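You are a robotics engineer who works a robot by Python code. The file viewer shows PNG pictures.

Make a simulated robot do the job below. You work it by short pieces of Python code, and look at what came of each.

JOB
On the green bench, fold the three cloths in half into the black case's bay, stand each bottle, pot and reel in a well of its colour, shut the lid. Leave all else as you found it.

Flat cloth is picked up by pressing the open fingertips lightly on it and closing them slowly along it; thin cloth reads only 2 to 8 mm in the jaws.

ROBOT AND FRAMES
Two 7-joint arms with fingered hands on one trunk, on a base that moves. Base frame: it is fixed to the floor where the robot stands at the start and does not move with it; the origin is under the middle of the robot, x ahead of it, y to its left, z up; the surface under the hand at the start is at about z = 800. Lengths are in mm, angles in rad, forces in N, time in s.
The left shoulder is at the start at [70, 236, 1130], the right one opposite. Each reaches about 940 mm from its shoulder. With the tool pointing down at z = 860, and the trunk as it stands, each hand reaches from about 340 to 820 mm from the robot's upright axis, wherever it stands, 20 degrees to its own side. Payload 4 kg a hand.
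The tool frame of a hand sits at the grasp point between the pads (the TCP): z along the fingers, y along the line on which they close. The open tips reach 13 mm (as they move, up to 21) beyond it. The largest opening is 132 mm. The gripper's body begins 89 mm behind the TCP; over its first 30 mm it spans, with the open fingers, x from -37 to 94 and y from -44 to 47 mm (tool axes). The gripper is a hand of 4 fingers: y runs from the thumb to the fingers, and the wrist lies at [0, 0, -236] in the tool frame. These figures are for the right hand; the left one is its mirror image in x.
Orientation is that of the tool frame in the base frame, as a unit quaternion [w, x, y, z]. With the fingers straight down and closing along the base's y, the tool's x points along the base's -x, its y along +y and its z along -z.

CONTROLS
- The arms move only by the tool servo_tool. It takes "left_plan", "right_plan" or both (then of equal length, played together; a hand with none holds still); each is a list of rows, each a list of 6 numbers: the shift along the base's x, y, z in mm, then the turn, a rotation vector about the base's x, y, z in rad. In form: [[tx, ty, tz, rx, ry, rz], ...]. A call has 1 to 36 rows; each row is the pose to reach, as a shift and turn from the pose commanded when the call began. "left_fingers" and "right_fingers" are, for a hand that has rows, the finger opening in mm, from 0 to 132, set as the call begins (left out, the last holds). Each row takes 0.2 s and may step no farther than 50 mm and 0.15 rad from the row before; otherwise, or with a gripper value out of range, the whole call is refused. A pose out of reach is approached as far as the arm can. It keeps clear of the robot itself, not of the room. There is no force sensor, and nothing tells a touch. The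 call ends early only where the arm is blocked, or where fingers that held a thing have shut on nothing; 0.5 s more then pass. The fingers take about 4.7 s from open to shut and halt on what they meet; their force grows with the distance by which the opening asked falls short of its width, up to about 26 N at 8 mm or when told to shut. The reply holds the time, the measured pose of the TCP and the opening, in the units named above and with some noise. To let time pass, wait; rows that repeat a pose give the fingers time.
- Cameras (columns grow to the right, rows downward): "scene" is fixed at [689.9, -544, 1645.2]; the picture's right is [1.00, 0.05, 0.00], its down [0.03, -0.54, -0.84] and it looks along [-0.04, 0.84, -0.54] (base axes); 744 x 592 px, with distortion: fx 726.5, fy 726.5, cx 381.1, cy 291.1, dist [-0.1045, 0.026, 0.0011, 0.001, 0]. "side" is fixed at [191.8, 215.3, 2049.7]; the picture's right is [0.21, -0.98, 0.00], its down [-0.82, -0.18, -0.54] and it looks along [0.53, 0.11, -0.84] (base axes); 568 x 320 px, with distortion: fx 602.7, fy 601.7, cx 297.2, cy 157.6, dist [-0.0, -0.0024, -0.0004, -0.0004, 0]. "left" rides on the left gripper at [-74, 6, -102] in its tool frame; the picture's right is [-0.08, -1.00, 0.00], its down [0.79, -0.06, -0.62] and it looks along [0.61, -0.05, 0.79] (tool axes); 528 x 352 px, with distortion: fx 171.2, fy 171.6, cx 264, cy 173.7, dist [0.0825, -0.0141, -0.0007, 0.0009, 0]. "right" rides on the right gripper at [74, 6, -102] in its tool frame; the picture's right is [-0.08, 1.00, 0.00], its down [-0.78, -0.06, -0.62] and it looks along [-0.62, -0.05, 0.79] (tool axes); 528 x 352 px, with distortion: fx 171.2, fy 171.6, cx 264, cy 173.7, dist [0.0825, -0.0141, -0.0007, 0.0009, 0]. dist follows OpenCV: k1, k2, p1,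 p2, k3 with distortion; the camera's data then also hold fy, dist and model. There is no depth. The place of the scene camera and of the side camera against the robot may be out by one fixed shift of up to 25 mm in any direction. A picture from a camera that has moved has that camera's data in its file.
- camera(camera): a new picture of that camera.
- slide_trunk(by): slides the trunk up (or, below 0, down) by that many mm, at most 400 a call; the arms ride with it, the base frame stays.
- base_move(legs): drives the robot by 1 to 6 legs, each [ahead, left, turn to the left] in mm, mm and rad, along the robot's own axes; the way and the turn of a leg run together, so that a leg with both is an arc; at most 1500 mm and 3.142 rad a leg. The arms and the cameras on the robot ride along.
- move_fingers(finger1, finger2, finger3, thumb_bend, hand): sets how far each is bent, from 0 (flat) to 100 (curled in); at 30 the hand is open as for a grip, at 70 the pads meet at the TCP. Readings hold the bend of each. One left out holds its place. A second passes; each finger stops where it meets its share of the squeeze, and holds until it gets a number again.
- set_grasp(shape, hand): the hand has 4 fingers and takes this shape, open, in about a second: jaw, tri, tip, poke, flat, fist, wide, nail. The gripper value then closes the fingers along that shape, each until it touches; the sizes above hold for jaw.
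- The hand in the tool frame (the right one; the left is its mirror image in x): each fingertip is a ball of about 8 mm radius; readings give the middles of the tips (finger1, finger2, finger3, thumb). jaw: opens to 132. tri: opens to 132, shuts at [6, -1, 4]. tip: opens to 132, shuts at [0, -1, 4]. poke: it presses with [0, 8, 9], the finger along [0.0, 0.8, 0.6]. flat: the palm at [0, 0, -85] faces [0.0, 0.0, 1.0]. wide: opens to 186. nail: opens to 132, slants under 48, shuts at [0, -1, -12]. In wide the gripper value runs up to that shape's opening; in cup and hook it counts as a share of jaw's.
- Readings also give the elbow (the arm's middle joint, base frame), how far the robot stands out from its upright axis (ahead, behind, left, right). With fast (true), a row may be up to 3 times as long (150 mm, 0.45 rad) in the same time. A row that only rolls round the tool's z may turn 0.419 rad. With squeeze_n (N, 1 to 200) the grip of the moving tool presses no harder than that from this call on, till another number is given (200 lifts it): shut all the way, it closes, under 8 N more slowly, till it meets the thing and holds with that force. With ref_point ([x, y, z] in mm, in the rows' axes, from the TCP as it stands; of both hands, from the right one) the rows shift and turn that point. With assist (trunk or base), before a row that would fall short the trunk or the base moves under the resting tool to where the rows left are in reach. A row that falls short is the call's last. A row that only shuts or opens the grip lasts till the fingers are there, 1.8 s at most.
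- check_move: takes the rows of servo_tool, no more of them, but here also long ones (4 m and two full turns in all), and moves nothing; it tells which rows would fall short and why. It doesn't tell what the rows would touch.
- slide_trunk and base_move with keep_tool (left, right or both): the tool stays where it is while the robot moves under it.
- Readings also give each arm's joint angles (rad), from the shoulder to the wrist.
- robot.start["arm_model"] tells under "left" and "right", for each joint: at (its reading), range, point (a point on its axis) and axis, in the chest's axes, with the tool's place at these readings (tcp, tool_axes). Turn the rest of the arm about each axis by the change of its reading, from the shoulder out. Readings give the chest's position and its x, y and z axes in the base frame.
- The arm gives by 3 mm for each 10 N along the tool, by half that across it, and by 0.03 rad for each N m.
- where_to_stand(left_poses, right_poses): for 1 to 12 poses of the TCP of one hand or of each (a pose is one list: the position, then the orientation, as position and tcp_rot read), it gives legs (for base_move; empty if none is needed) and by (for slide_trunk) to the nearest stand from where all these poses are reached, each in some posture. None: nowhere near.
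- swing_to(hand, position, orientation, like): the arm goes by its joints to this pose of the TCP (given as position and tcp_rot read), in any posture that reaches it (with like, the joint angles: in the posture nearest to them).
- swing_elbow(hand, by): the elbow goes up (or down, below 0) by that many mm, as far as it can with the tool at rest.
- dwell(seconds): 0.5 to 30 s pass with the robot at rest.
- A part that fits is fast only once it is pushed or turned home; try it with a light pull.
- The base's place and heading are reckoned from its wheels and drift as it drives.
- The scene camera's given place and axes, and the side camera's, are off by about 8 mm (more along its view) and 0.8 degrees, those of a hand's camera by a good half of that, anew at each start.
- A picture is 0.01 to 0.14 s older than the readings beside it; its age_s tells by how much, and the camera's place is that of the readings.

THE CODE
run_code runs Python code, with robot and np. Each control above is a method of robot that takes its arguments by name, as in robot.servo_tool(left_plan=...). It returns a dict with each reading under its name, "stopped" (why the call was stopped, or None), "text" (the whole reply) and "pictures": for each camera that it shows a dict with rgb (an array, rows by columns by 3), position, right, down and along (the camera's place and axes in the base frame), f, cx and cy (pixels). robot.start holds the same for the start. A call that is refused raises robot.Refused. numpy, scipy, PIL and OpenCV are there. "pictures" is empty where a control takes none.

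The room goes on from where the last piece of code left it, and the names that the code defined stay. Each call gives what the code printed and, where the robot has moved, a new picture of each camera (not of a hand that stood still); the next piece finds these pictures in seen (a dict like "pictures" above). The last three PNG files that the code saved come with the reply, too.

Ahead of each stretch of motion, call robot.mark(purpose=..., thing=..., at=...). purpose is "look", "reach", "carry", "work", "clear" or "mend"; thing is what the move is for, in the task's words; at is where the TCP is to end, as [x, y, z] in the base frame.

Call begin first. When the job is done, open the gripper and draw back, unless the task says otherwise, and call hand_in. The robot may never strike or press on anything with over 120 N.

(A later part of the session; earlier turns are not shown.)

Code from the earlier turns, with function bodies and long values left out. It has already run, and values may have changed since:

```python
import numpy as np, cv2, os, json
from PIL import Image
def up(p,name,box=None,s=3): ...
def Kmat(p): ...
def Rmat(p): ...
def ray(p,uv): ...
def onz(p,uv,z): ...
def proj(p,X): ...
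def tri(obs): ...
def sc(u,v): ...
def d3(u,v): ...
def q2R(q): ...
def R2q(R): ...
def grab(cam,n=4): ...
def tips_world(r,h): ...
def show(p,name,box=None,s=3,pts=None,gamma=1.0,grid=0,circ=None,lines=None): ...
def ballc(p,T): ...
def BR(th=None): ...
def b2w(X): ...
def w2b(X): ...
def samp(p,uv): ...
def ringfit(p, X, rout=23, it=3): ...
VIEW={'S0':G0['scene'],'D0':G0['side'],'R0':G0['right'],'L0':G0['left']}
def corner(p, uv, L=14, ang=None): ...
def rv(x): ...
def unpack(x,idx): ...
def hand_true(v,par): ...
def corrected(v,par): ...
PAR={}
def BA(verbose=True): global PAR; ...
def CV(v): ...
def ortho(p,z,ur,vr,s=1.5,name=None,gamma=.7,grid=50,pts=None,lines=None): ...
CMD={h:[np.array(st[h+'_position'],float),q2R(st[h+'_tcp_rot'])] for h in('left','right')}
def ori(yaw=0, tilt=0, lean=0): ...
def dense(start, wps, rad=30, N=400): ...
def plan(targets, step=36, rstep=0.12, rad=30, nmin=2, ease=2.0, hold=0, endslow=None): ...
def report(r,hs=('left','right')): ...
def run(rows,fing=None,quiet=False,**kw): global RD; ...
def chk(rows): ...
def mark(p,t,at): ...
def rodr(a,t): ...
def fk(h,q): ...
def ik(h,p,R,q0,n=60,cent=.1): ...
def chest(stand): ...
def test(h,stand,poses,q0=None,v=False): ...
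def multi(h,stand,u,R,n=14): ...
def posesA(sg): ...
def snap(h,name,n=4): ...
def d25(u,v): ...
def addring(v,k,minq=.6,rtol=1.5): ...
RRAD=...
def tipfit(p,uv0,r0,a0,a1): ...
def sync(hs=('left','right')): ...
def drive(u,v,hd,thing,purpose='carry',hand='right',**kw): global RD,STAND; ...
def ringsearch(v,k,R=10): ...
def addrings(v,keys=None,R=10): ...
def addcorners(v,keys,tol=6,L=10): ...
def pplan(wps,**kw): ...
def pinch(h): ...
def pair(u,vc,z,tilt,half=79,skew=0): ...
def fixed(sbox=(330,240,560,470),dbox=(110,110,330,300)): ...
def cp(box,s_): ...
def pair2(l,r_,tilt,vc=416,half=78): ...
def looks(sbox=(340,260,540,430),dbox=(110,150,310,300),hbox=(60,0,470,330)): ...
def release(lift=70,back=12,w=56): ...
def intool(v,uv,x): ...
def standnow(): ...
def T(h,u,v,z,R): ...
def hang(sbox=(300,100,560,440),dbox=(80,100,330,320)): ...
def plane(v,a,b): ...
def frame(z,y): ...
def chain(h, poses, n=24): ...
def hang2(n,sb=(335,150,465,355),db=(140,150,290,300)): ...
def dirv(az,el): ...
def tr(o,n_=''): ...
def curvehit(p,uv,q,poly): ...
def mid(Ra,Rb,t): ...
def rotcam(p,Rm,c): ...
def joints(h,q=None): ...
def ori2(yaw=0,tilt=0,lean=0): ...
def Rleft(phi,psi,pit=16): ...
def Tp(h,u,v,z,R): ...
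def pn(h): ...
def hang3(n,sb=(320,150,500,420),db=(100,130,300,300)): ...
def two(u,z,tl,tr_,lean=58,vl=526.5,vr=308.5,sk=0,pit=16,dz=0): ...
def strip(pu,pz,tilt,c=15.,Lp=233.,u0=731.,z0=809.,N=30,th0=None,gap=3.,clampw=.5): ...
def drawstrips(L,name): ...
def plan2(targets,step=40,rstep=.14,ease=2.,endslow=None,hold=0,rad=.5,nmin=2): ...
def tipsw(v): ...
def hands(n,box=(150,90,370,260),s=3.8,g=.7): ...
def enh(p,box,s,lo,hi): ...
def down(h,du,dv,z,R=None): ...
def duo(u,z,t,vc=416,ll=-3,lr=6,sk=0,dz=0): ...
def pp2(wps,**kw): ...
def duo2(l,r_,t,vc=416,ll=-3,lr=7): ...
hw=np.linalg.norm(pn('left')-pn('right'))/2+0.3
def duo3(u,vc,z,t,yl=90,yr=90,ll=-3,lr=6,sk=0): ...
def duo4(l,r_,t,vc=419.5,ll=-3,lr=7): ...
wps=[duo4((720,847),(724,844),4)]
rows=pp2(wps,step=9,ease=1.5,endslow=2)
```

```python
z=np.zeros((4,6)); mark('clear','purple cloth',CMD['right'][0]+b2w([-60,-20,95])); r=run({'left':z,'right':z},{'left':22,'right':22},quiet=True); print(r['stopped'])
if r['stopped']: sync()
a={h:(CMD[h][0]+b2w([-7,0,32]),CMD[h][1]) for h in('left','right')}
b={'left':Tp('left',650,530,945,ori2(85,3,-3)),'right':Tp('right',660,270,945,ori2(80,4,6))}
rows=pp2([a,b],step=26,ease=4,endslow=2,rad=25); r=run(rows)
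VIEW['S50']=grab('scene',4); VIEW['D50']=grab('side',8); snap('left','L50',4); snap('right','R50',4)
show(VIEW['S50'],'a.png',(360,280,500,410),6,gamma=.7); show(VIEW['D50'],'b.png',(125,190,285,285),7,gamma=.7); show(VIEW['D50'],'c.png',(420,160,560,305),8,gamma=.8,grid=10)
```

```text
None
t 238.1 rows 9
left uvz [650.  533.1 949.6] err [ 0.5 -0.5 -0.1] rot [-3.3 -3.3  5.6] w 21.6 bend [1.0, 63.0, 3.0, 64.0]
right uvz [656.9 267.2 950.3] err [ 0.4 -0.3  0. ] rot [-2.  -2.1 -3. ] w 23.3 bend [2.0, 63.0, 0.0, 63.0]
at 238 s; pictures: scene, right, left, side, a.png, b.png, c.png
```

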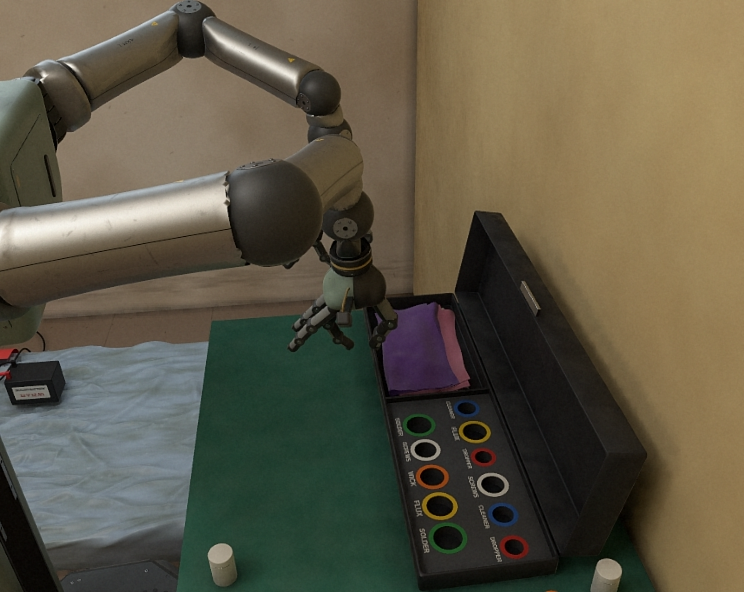

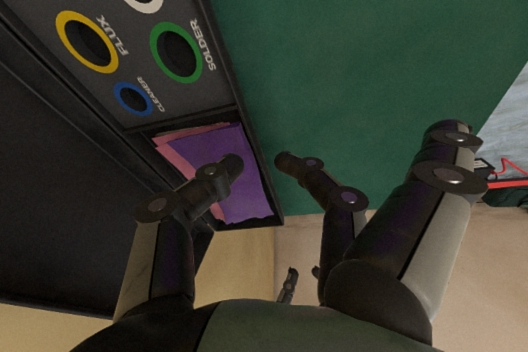

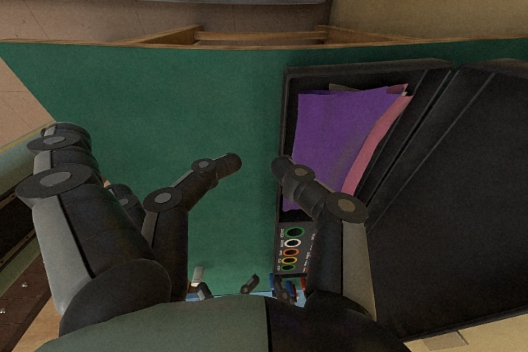

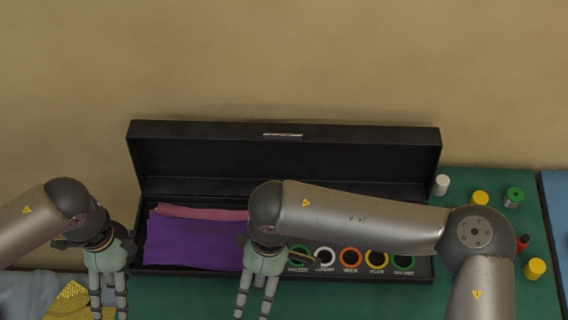

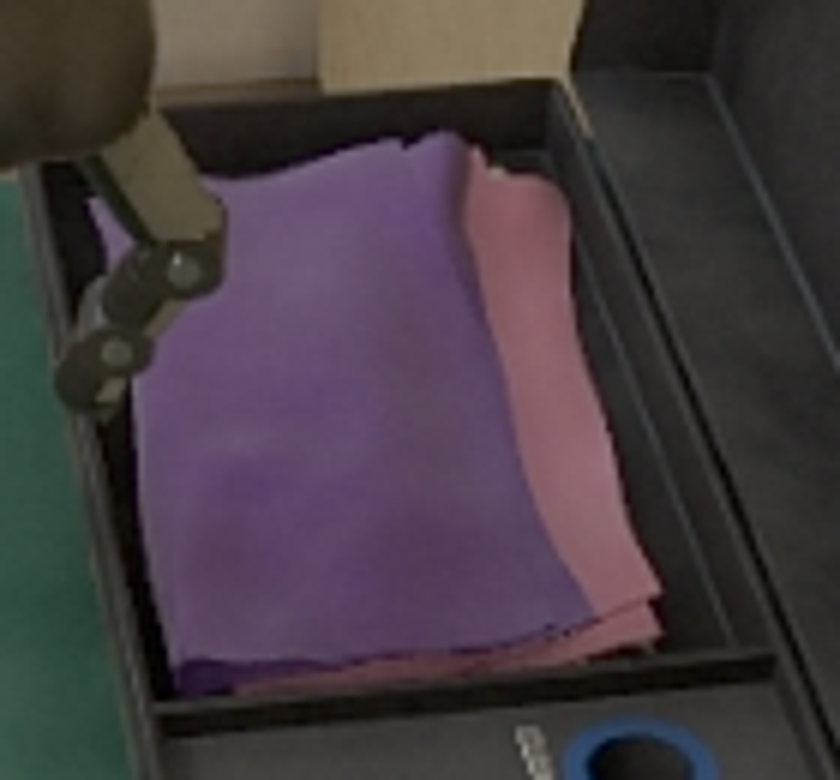

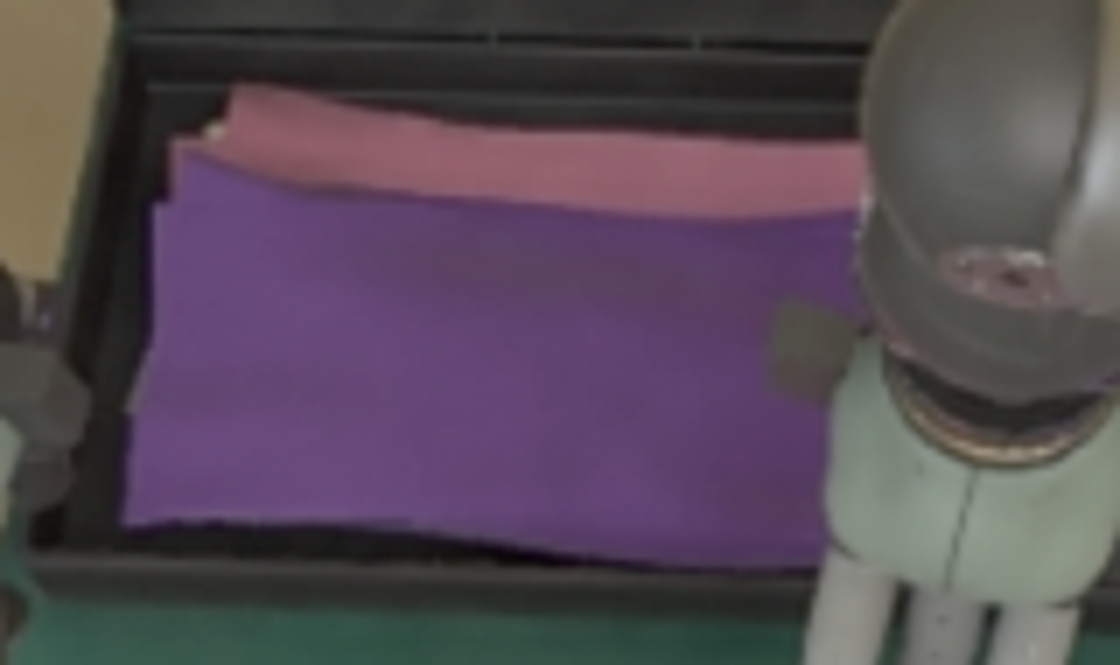

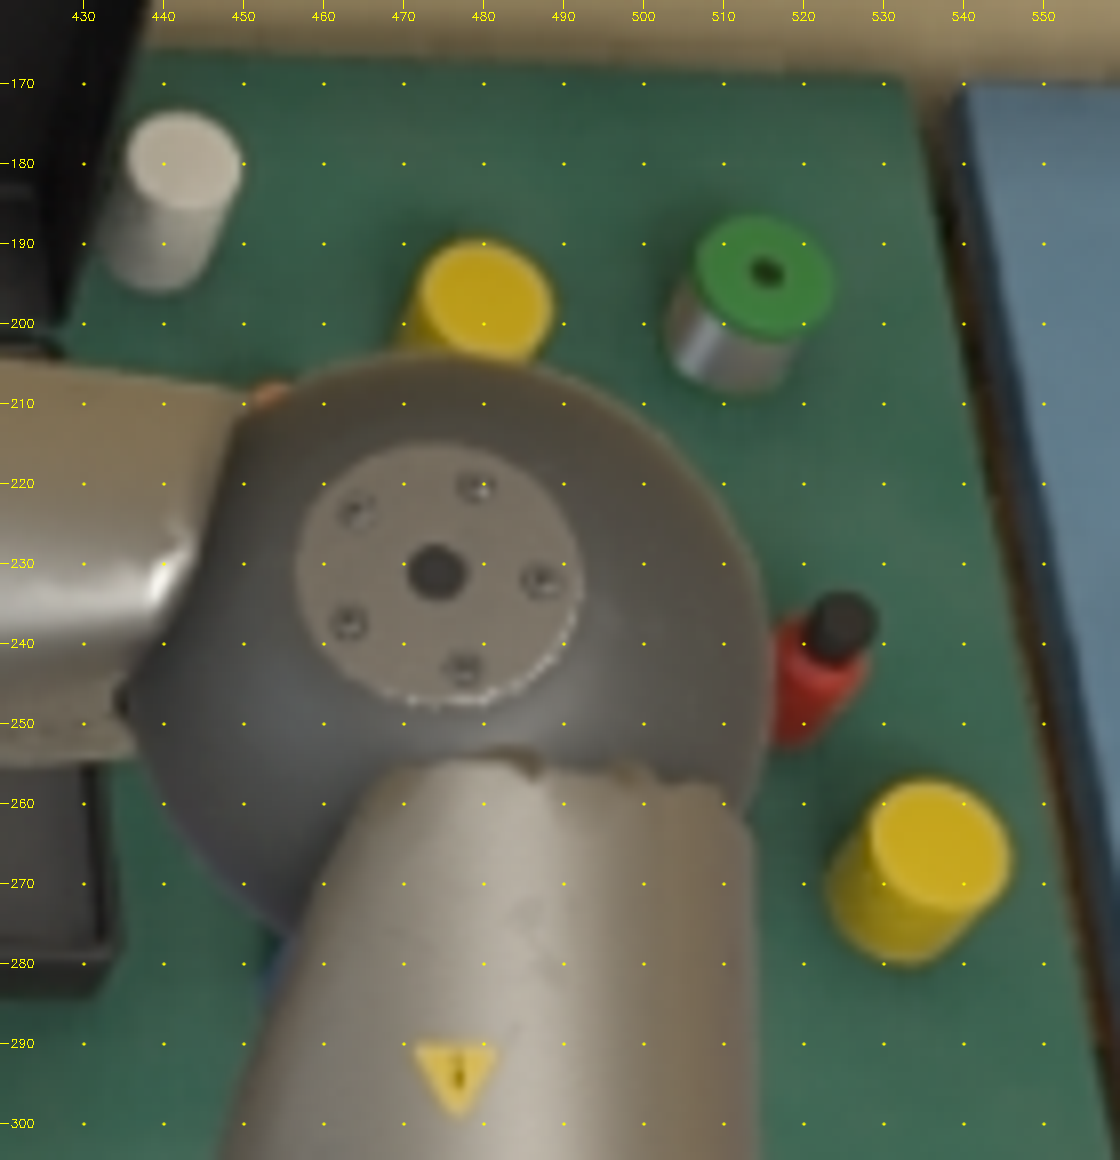

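```python
print(RRAD)
print({k:np.round(v,2).tolist() for k,v in PAR.items()})
def itembox(v,m=14):
    U=proj(CV(v),b2w(np.array([[u,w,z] for u in(680,950) for w in(-95,-320) for z in(800,865)]))); return (U[:,0].min()-m,U[:,1].min()-m,U[:,0].max()+m,U[:,1].max()+m)
for v in('L1','R1','L2','R2','L3','R3','R0','L0','R4','L4'): print(v,np.round(itembox(v)),w2b(CV(v)['position']))
show(VIEW['D1'],'a.png',(420,160,560,305),8,gamma=.8,grid=10)
```

```text
{'blueA': 21.5, 'yelB': 25.5, 'redA': 19.5, 'whB': 23.5, 'blueB': 21.5, 'redB': 19.5, 'grA': 26.5, 'whA': 23.5, 'or': 24.5, 'yelA': 25.5, 'grB': 26.5}
{'shift': [-5.62, 0.95, -21.81], 'cam_scene': [0.64, 2.26, -4.59, 6.55, 11.92, -5.33], 'cam_side': [-2.04, -2.01, 0.25, 0.69, 4.76, -2.61], 'cam_left': [-3.35, -4.06, -2.8, 3.93, -0.4, 0.59], 'arm_left': [-1.27, -2.39, 0.29, -8.69, 0.4, -0.62], 'cam_right': [0.84, 4.26, -2.17, 3.33, 0.21, -1.15], 'arm_right': [1.45, 2.35, 0.16, 2.78, -2.8, -0.2], 'pose_R0': [-0.77, 0.74, 0.82, 1.69, 0.31, 2.75], 'pose_L0': [0.44, -0.56, 0.89, -3.69, -1.55, -1.08], 'pose_L1': [-0.32, 0.24, 0.02, -0.9, 0.52, -0.75], 'pose_R1': [0.35, 0.05, -0.14, -0.67, -0.21, -0.54], 'pose_L2': [-0.63, -0.08, -0.22, -0.1, 0.54, 0.09], 'pose_R2': [0.59, -0.33, -0.5, 0.17, -0.41, 0.0], 'pose_L3': [-0.37, 0.17, -0.41, -0.04, 1.35, 0.14], 'pose_R3': [0.77, -0.2, 0.42, 0.44, -1.61, -1.57], 'pose_L4': [0.43, -0.53, -0.14, -0.76, -0.48, 0.98], 'stand_1': [-0.25, -0.92, 1.02], 'pose_R4': [-0.44, 0.51, -0.52, 0.95, -0.68, -0.64], 'z_foam': [822.14], 'z_cloth': [800.13], 'z_rim': [833.15], 'X_blueA': [778.16, 365.27, 822.17], 'X_yelB': [787.0, 310.13, 822.14], 'X_redA': [796.03, 254.95, 822.14], 'X_whB': [805.09, 199.73, 822.12], 'X_blueB': [814.23, 144.28, 822.12], 'X_redB': [823.27, 89.1, 822.1], 'X_grA': [699.54, 324.32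, 822.2], 'X_whA': [708.54, 269.12, 822.15], 'X_or': [717.67, 213.83, 822.16], 'X_yelA': [726.74, 158.51, 822.12], 'X_grB': [735.84, 103.18, 822.16], 'X_pink_far_R': [599.32, 398.21, 800.34], 'X_pink_far_L': [555.01, 642.71, 799.87], 'X_pur_far_L': [612.93, 340.75, 799.91], 'X_pur_far_R': [640.38, 92.27, 800.87], 'X_tan_far_L': [653.9, 49.76, 799.84], 'X_tan_far_R': [694.33, -196.86, 800.16], 'X_lidTL_in': [806.94, 704.66, 1012.86], 'X_lidTL_out': [855.92, 712.09, 1006.32], 'X_lidTR_in': [911.62, 70.64, 1013.71], 'X_lidTR_out': [960.33, 76.29, 1008.59], 'X_caseFL': [594.21, 669.84, 833.29], 'X_caseBL': [774.24, 700.93, 833.07], 'X_caseFR': [696.98, 32.75, 832.9], 'X_caseBR': [877.41, 63.32, 833.35], 'X_white2top': [935.52, 38.39, 846.42], 'X_pink_near_L': [304.34, 602.36, 800.1], 'X_pink_near_R': [349.0, 356.24, 800.05], 'X_pur_near_L': [361.16, 315.78, 799.93], 'X_pur_near_R': [388.88, 66.8, 800.68], 'X_tan_near_L': [404.35, 11.47, 799.72], 'X_tan_near_R': [444.32, -235.46, 800.09]}
L1 [307.  93. 636. 256.] [ 524.6  -19.5 1068.9]
R1 [-148.   51.  207.  257.] [ 520.8 -338.7 1033.6]
L2 [-716.   50.  676.  362.] [527.1 -26.  917.8]
R2 [ -139.    70. 14416.   345.] [ 519.1 -336.3  917.4]
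L3 [301.  79. 586. 232.] [ 527.2  -26.5 1116.6]
R3 [-101.   42.  218.  216.] [ 519.8 -336.1 1117. ]
R0 [140. 131. 285. 253.] [ 486.6   -4.7 1186.1]
L0 [-5.3e+04 -1.8e+09  1.2e+09  3.0e+04] [ 513.4  335.8 1154.5]
R4 [-1.8e+05 -4.7e+07  7.3e+09  2.2e+10] [ 700.3   35.5 1116.2]
L4 [199. 205. 332. 300.] [ 626.5  335.7 1117. ]
at 238 s; pictures: a.png
```

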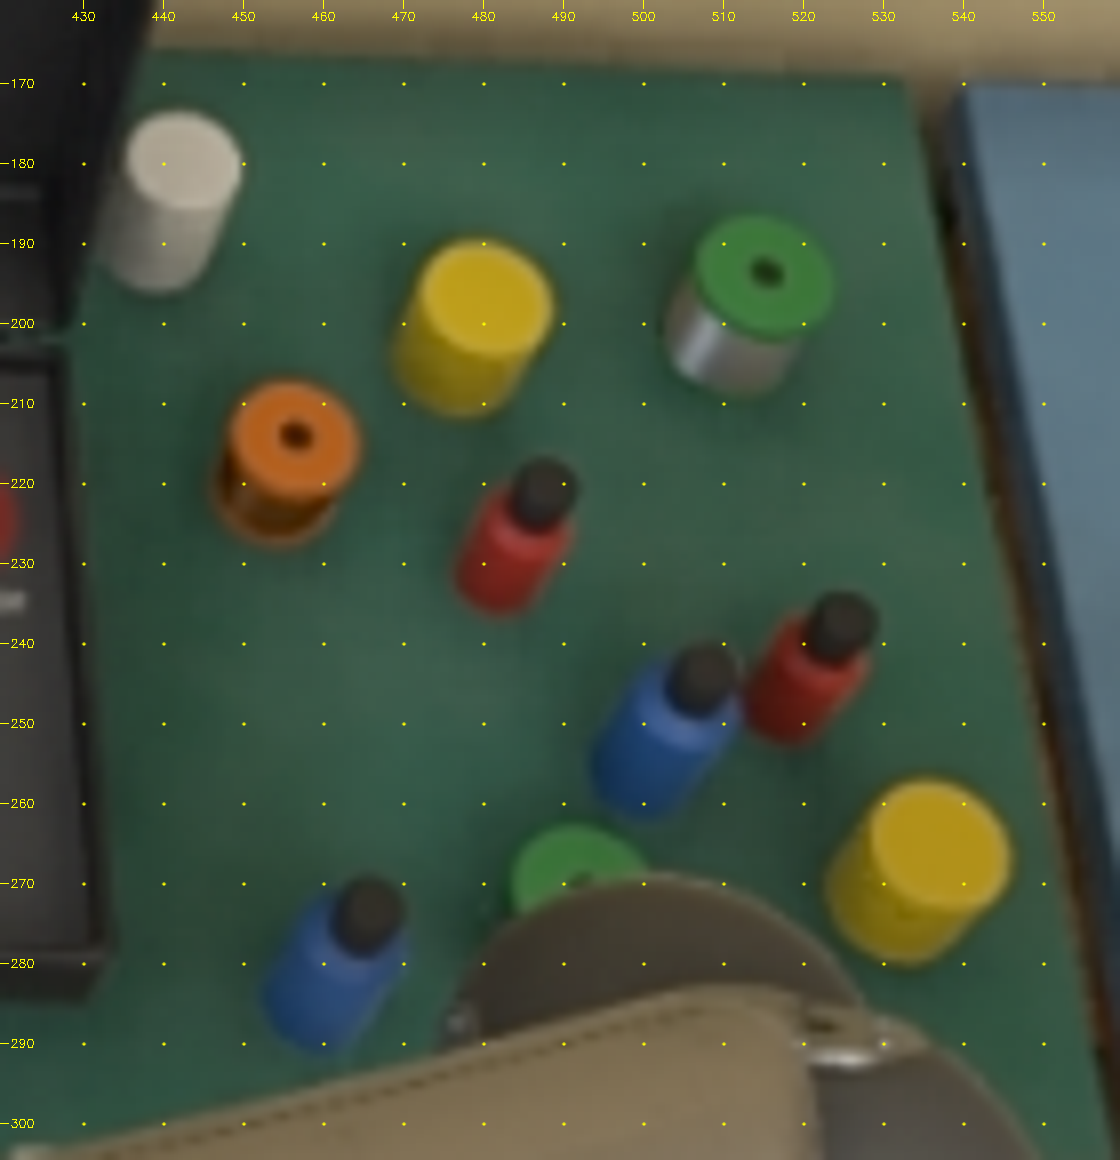

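```python
Dm=dict(VIEW['D47']); Dm['f32']=np.mean([VIEW[k]['f32'] for k in('D40','D41','D47','D48','D49','D29' if 'D29' in VIEW else 'D47')],0); Dm['rgb']=Dm['f32'].astype(np.uint8); VIEW['Dm']=Dm
show(VIEW['Dm'],'a.png',(420,160,560,305),8,gamma=.8,grid=10)
show(VIEW['L1'],'b.png',(325,100,528,255),6.5,gamma=.7,grid=10)
show(VIEW['R3'],'c.png',(0,50,210,215),6.5,gamma=.7,grid=10)
```

```text
at 238 s; pictures: a.png, b.png, c.png
```

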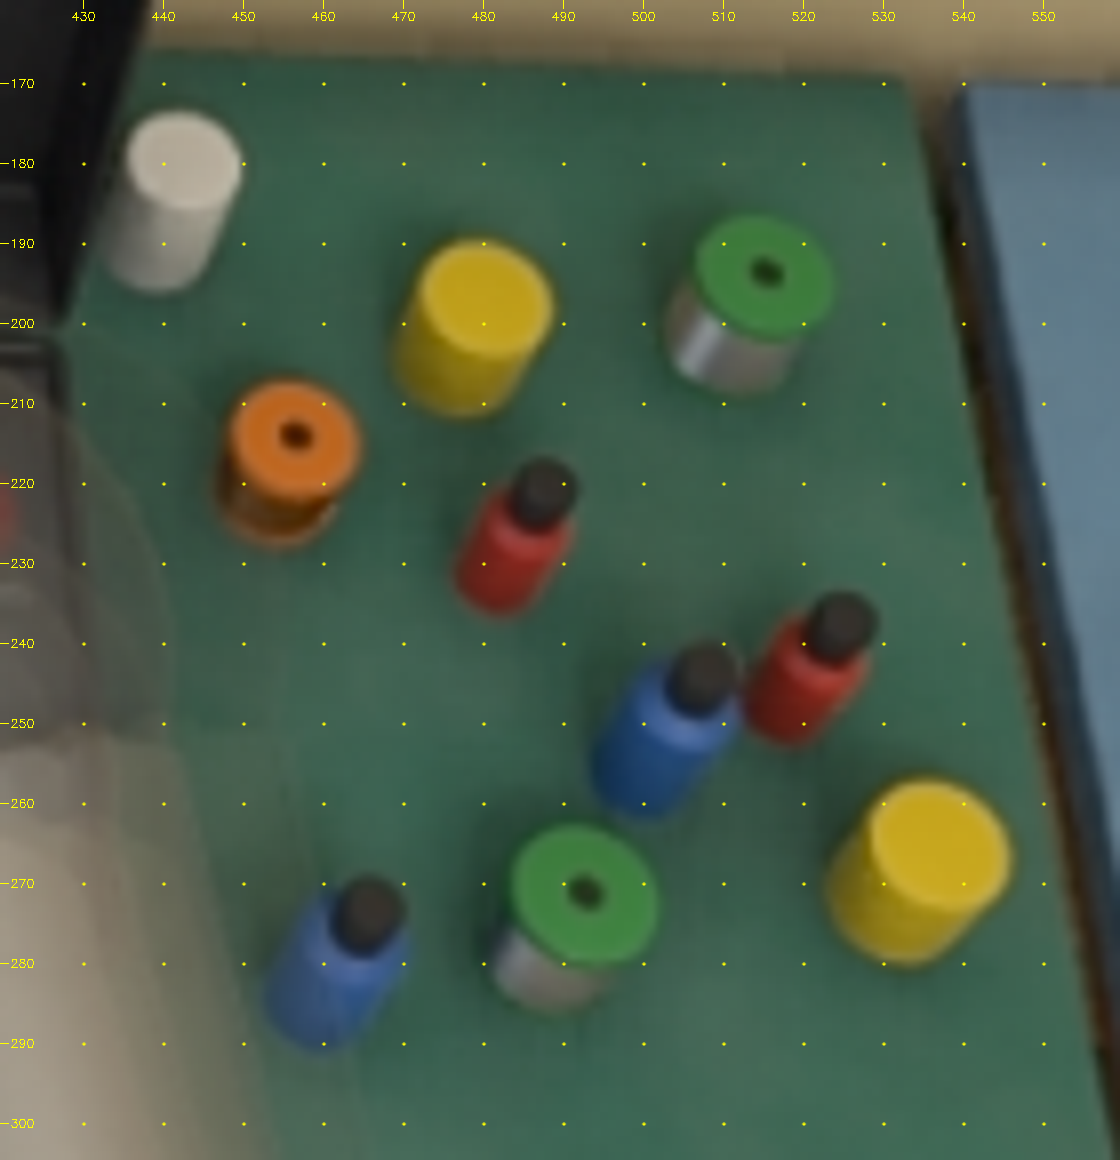

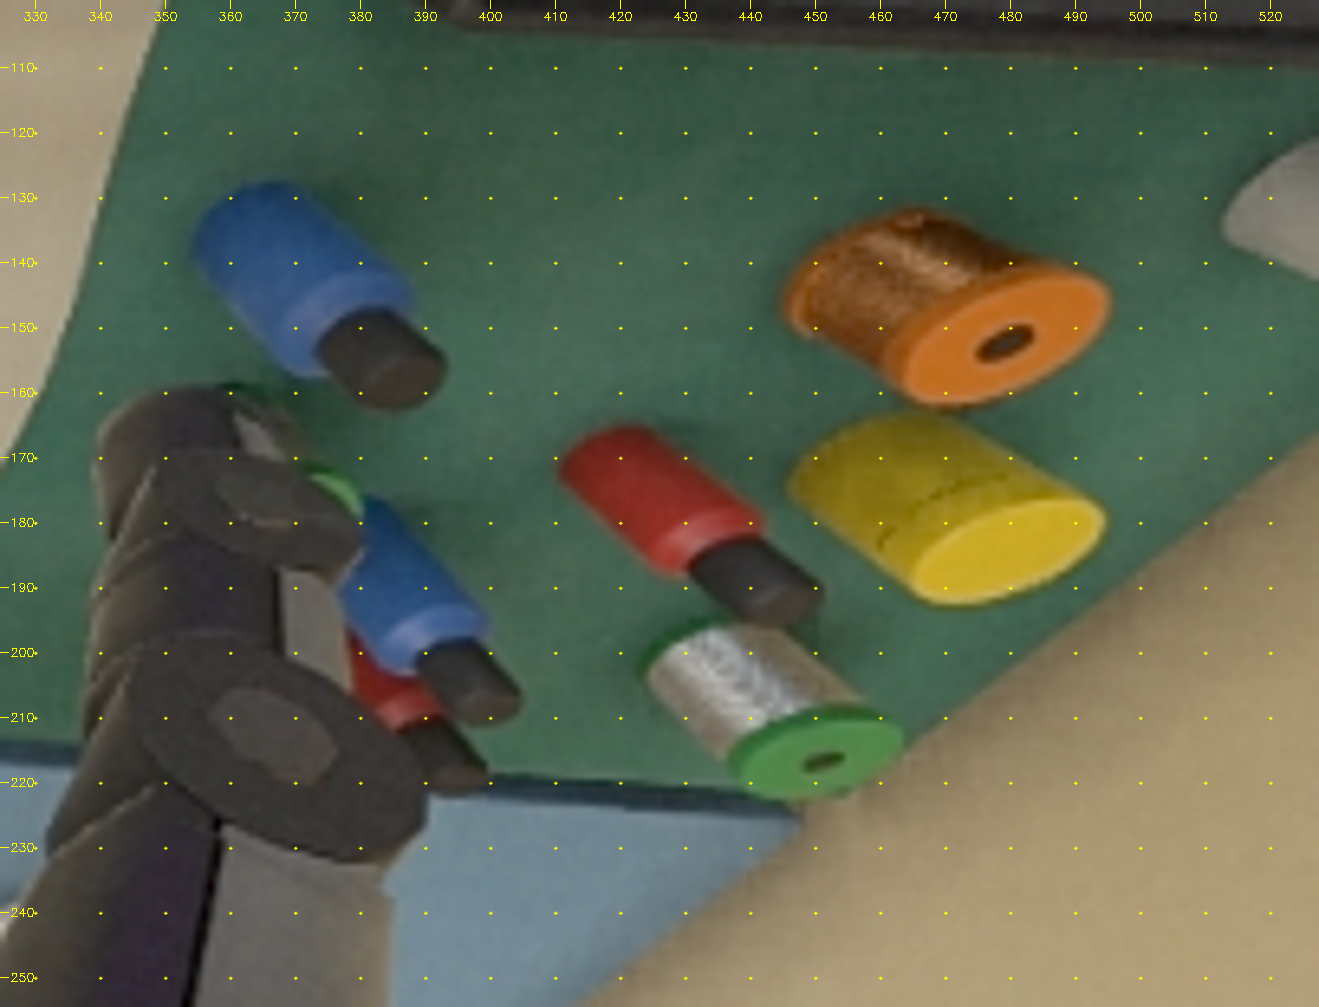

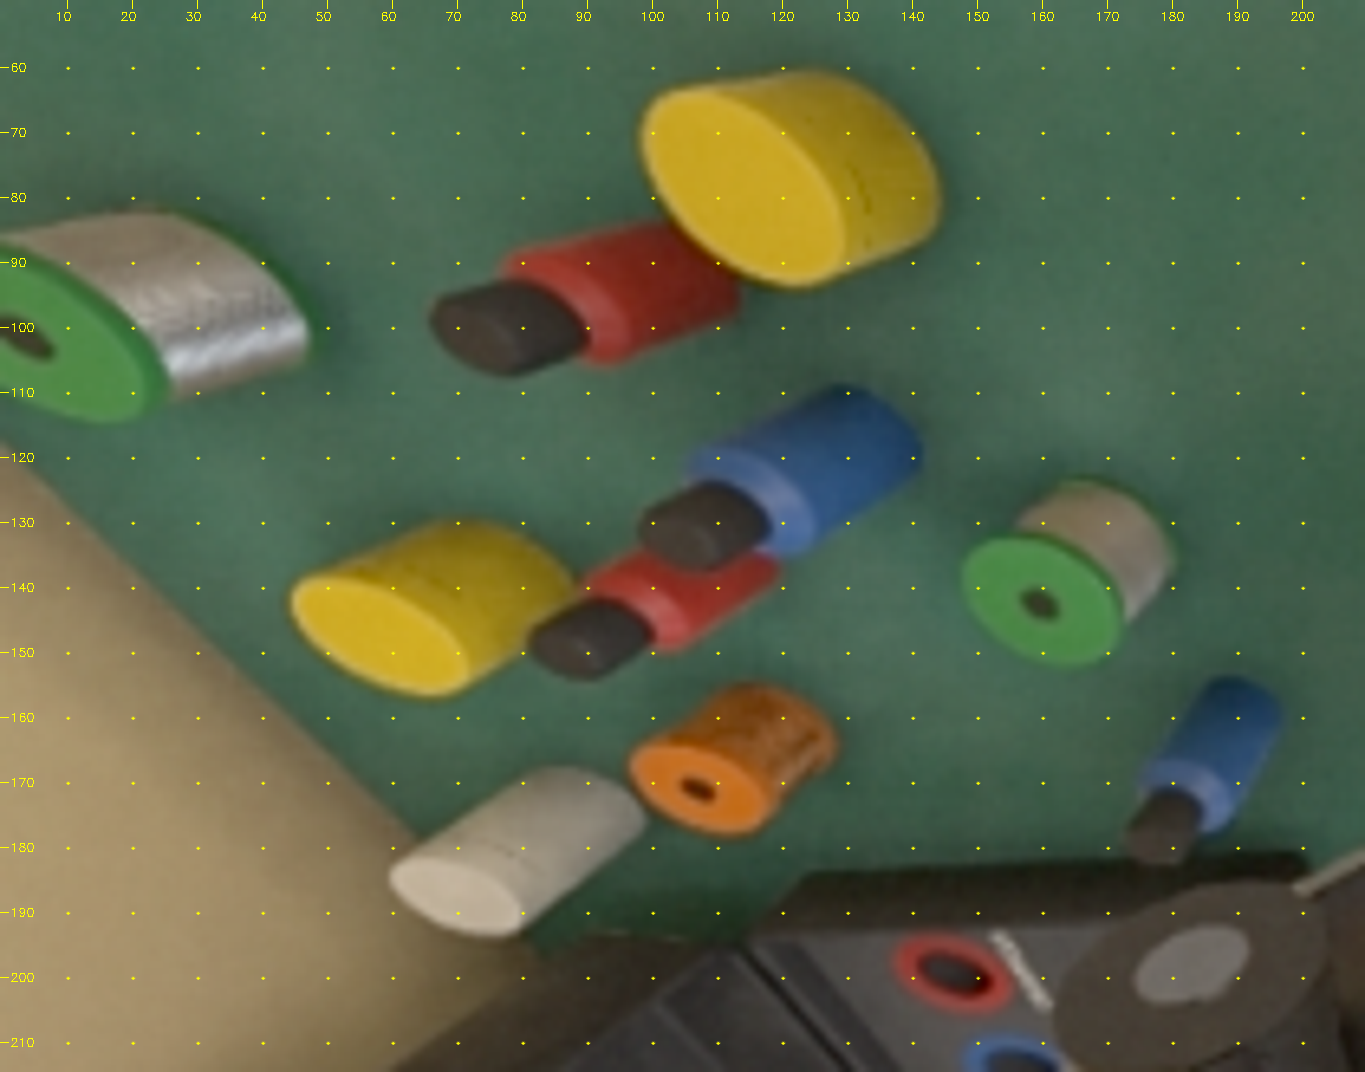

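```python
PK={'white2':{'Dm':(442.5,179.5),'R3':(69.5,187.3),'S50':(607.5,567)},
'yel1':{'Dm':(480.3,196.8),'L1':(479.8,184.5),'R3':(58,147.5)},
'grn1':{'Dm':(515.3,193.8),'L1':(451.3,216.7),'R3':(3.5,101.5)},
'orange':{'Dm':(456.5,214.2),'L1':(479,152.3),'R3':(107,171)},
'red1':{'Dm':(487.7,220.7),'L1':(444.5,192),'R3':(87.5,149.7)},
'red2':{'Dm':(525.2,237.3),'L1':(394.5,219),'R3':(73.5,101)},
'blue1':{'Dm':(507.7,243.8),'L1':(399,207.5),'R3':(105,132.3)},
'yel2':{'Dm':(537,265),'R3':(113.8,78.5)},
'grn2':{'Dm':(492.8,271.2),'R3':(159.5,142.6)},
'blue2':{'Dm':(465.7,273),'L1':(386,157),'R3':(177.5,179)},
'white1':{'S50':(220.2,553),'R42':(392,72)}}
IT={k:w2b(tr(list(o.items()),k)) for k,o in PK.items()}
# profile: list of (radius, z) rings
PROF={'white':lambda q:[(q[0],0),(q[0],q[1])],'yel':lambda q:[(q[0],0),(q[0],q[1])],'grn':lambda q:[(q[0],0),(q[0],q[1])],'orange':lambda q:[(q[0],0),(q[0],q[1])],
      'red':lambda q:[(q[0],0),(q[0],q[3]),(q[2],q[3]+3),(q[2],q[1])],'blue':lambda q:[(q[0],0),(q[0],q[3]),(q[2],q[3]+3),(q[2],q[1])]}
SH={'white':[16,47],'yel':[18,36],'grn':[19,36],'orange':[17,32],'red':[12,58,8,39],'blue':[14,60,8.5,42]}
kind=lambda k:k.rstrip('12')
ZB=799.5
def rings(k,c=None,z0=None):
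    c=IT[k] if c is None else c; a=np.linspace(0,2*np.pi,49); z0=ZB if z0 is None else z0
    return [b2w(np.c_[c[0]+r*np.cos(a),c[1]+r*np.sin(a),0*a+z0+z]) for r,z in PROF[kind(k)](SH[kind(k)])]
def ov(v,ks=None): p=CV(v); return [proj(p,R) for k in (ks or IT) for R in rings(k)]
show(VIEW['Dm'],'a.png',(420,160,560,305),8,gamma=.8,lines=ov('Dm'))
show(VIEW['L1'],'b.png',(325,100,528,255),6.5,gamma=.7,lines=ov('L1'))
show(VIEW['R3'],'c.png',(0,50,210,215),6.5,gamma=.7,lines=ov('R3'))
```

```text
white2 [ 928.8 -114.3  847.8] [array([0.1, 0.2]), array([0.4, 0.8]), array([0.9, 1. ])]
yel1 [ 894.6 -198.2  837. ] [array([ 0. , -0.1]), array([-0.7, -0.1]), array([-0.2,  0.2])]
grn1 [ 902.9 -276.2  842.1] [array([-0. , -0.1]), array([-0.5, -0.1]), array([-0.4,  0.2])]
orange [ 849.8 -141.5  833.4] [array([ 0.1, -0.1]), array([-0.2, -0. ]), array([0.2, 0.1])]
red1 [ 825.1 -201.6  857.2] [array([ 0.3, -0.4]), array([-0.7, -0.3]), array([0.4, 0.4])]
red2 [ 788.9 -276.3  857.4] [array([ 0.3, -0.4]), array([-0.2, -0.1]), array([0.9, 0.4])]
blue1 [ 767.8 -234.   866.8] [array([ 0.5, -0.5]), array([-0.3, -0.3]), array([1. , 0.4])]
yel2 [ 734.9 -298.6  836.7] [array([ 0.1, -0.2]), array([0.4, 0.1])]
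grn2 [ 714.8 -202.1  841.9] [array([ 0.1, -0.3]), array([0.4, 0. ])]
blue2 [ 698.1 -138.6  866.4] [array([ 0.2, -0.3]), array([ 0.2, -0.1]), array([ 0.5, -0.1])]
white1 [444.5 -29.  848.6] [array([0.1, 0.2]), array([0.5, 0.3])]
at 238 s; pictures: a.png, b.png, c.png
```

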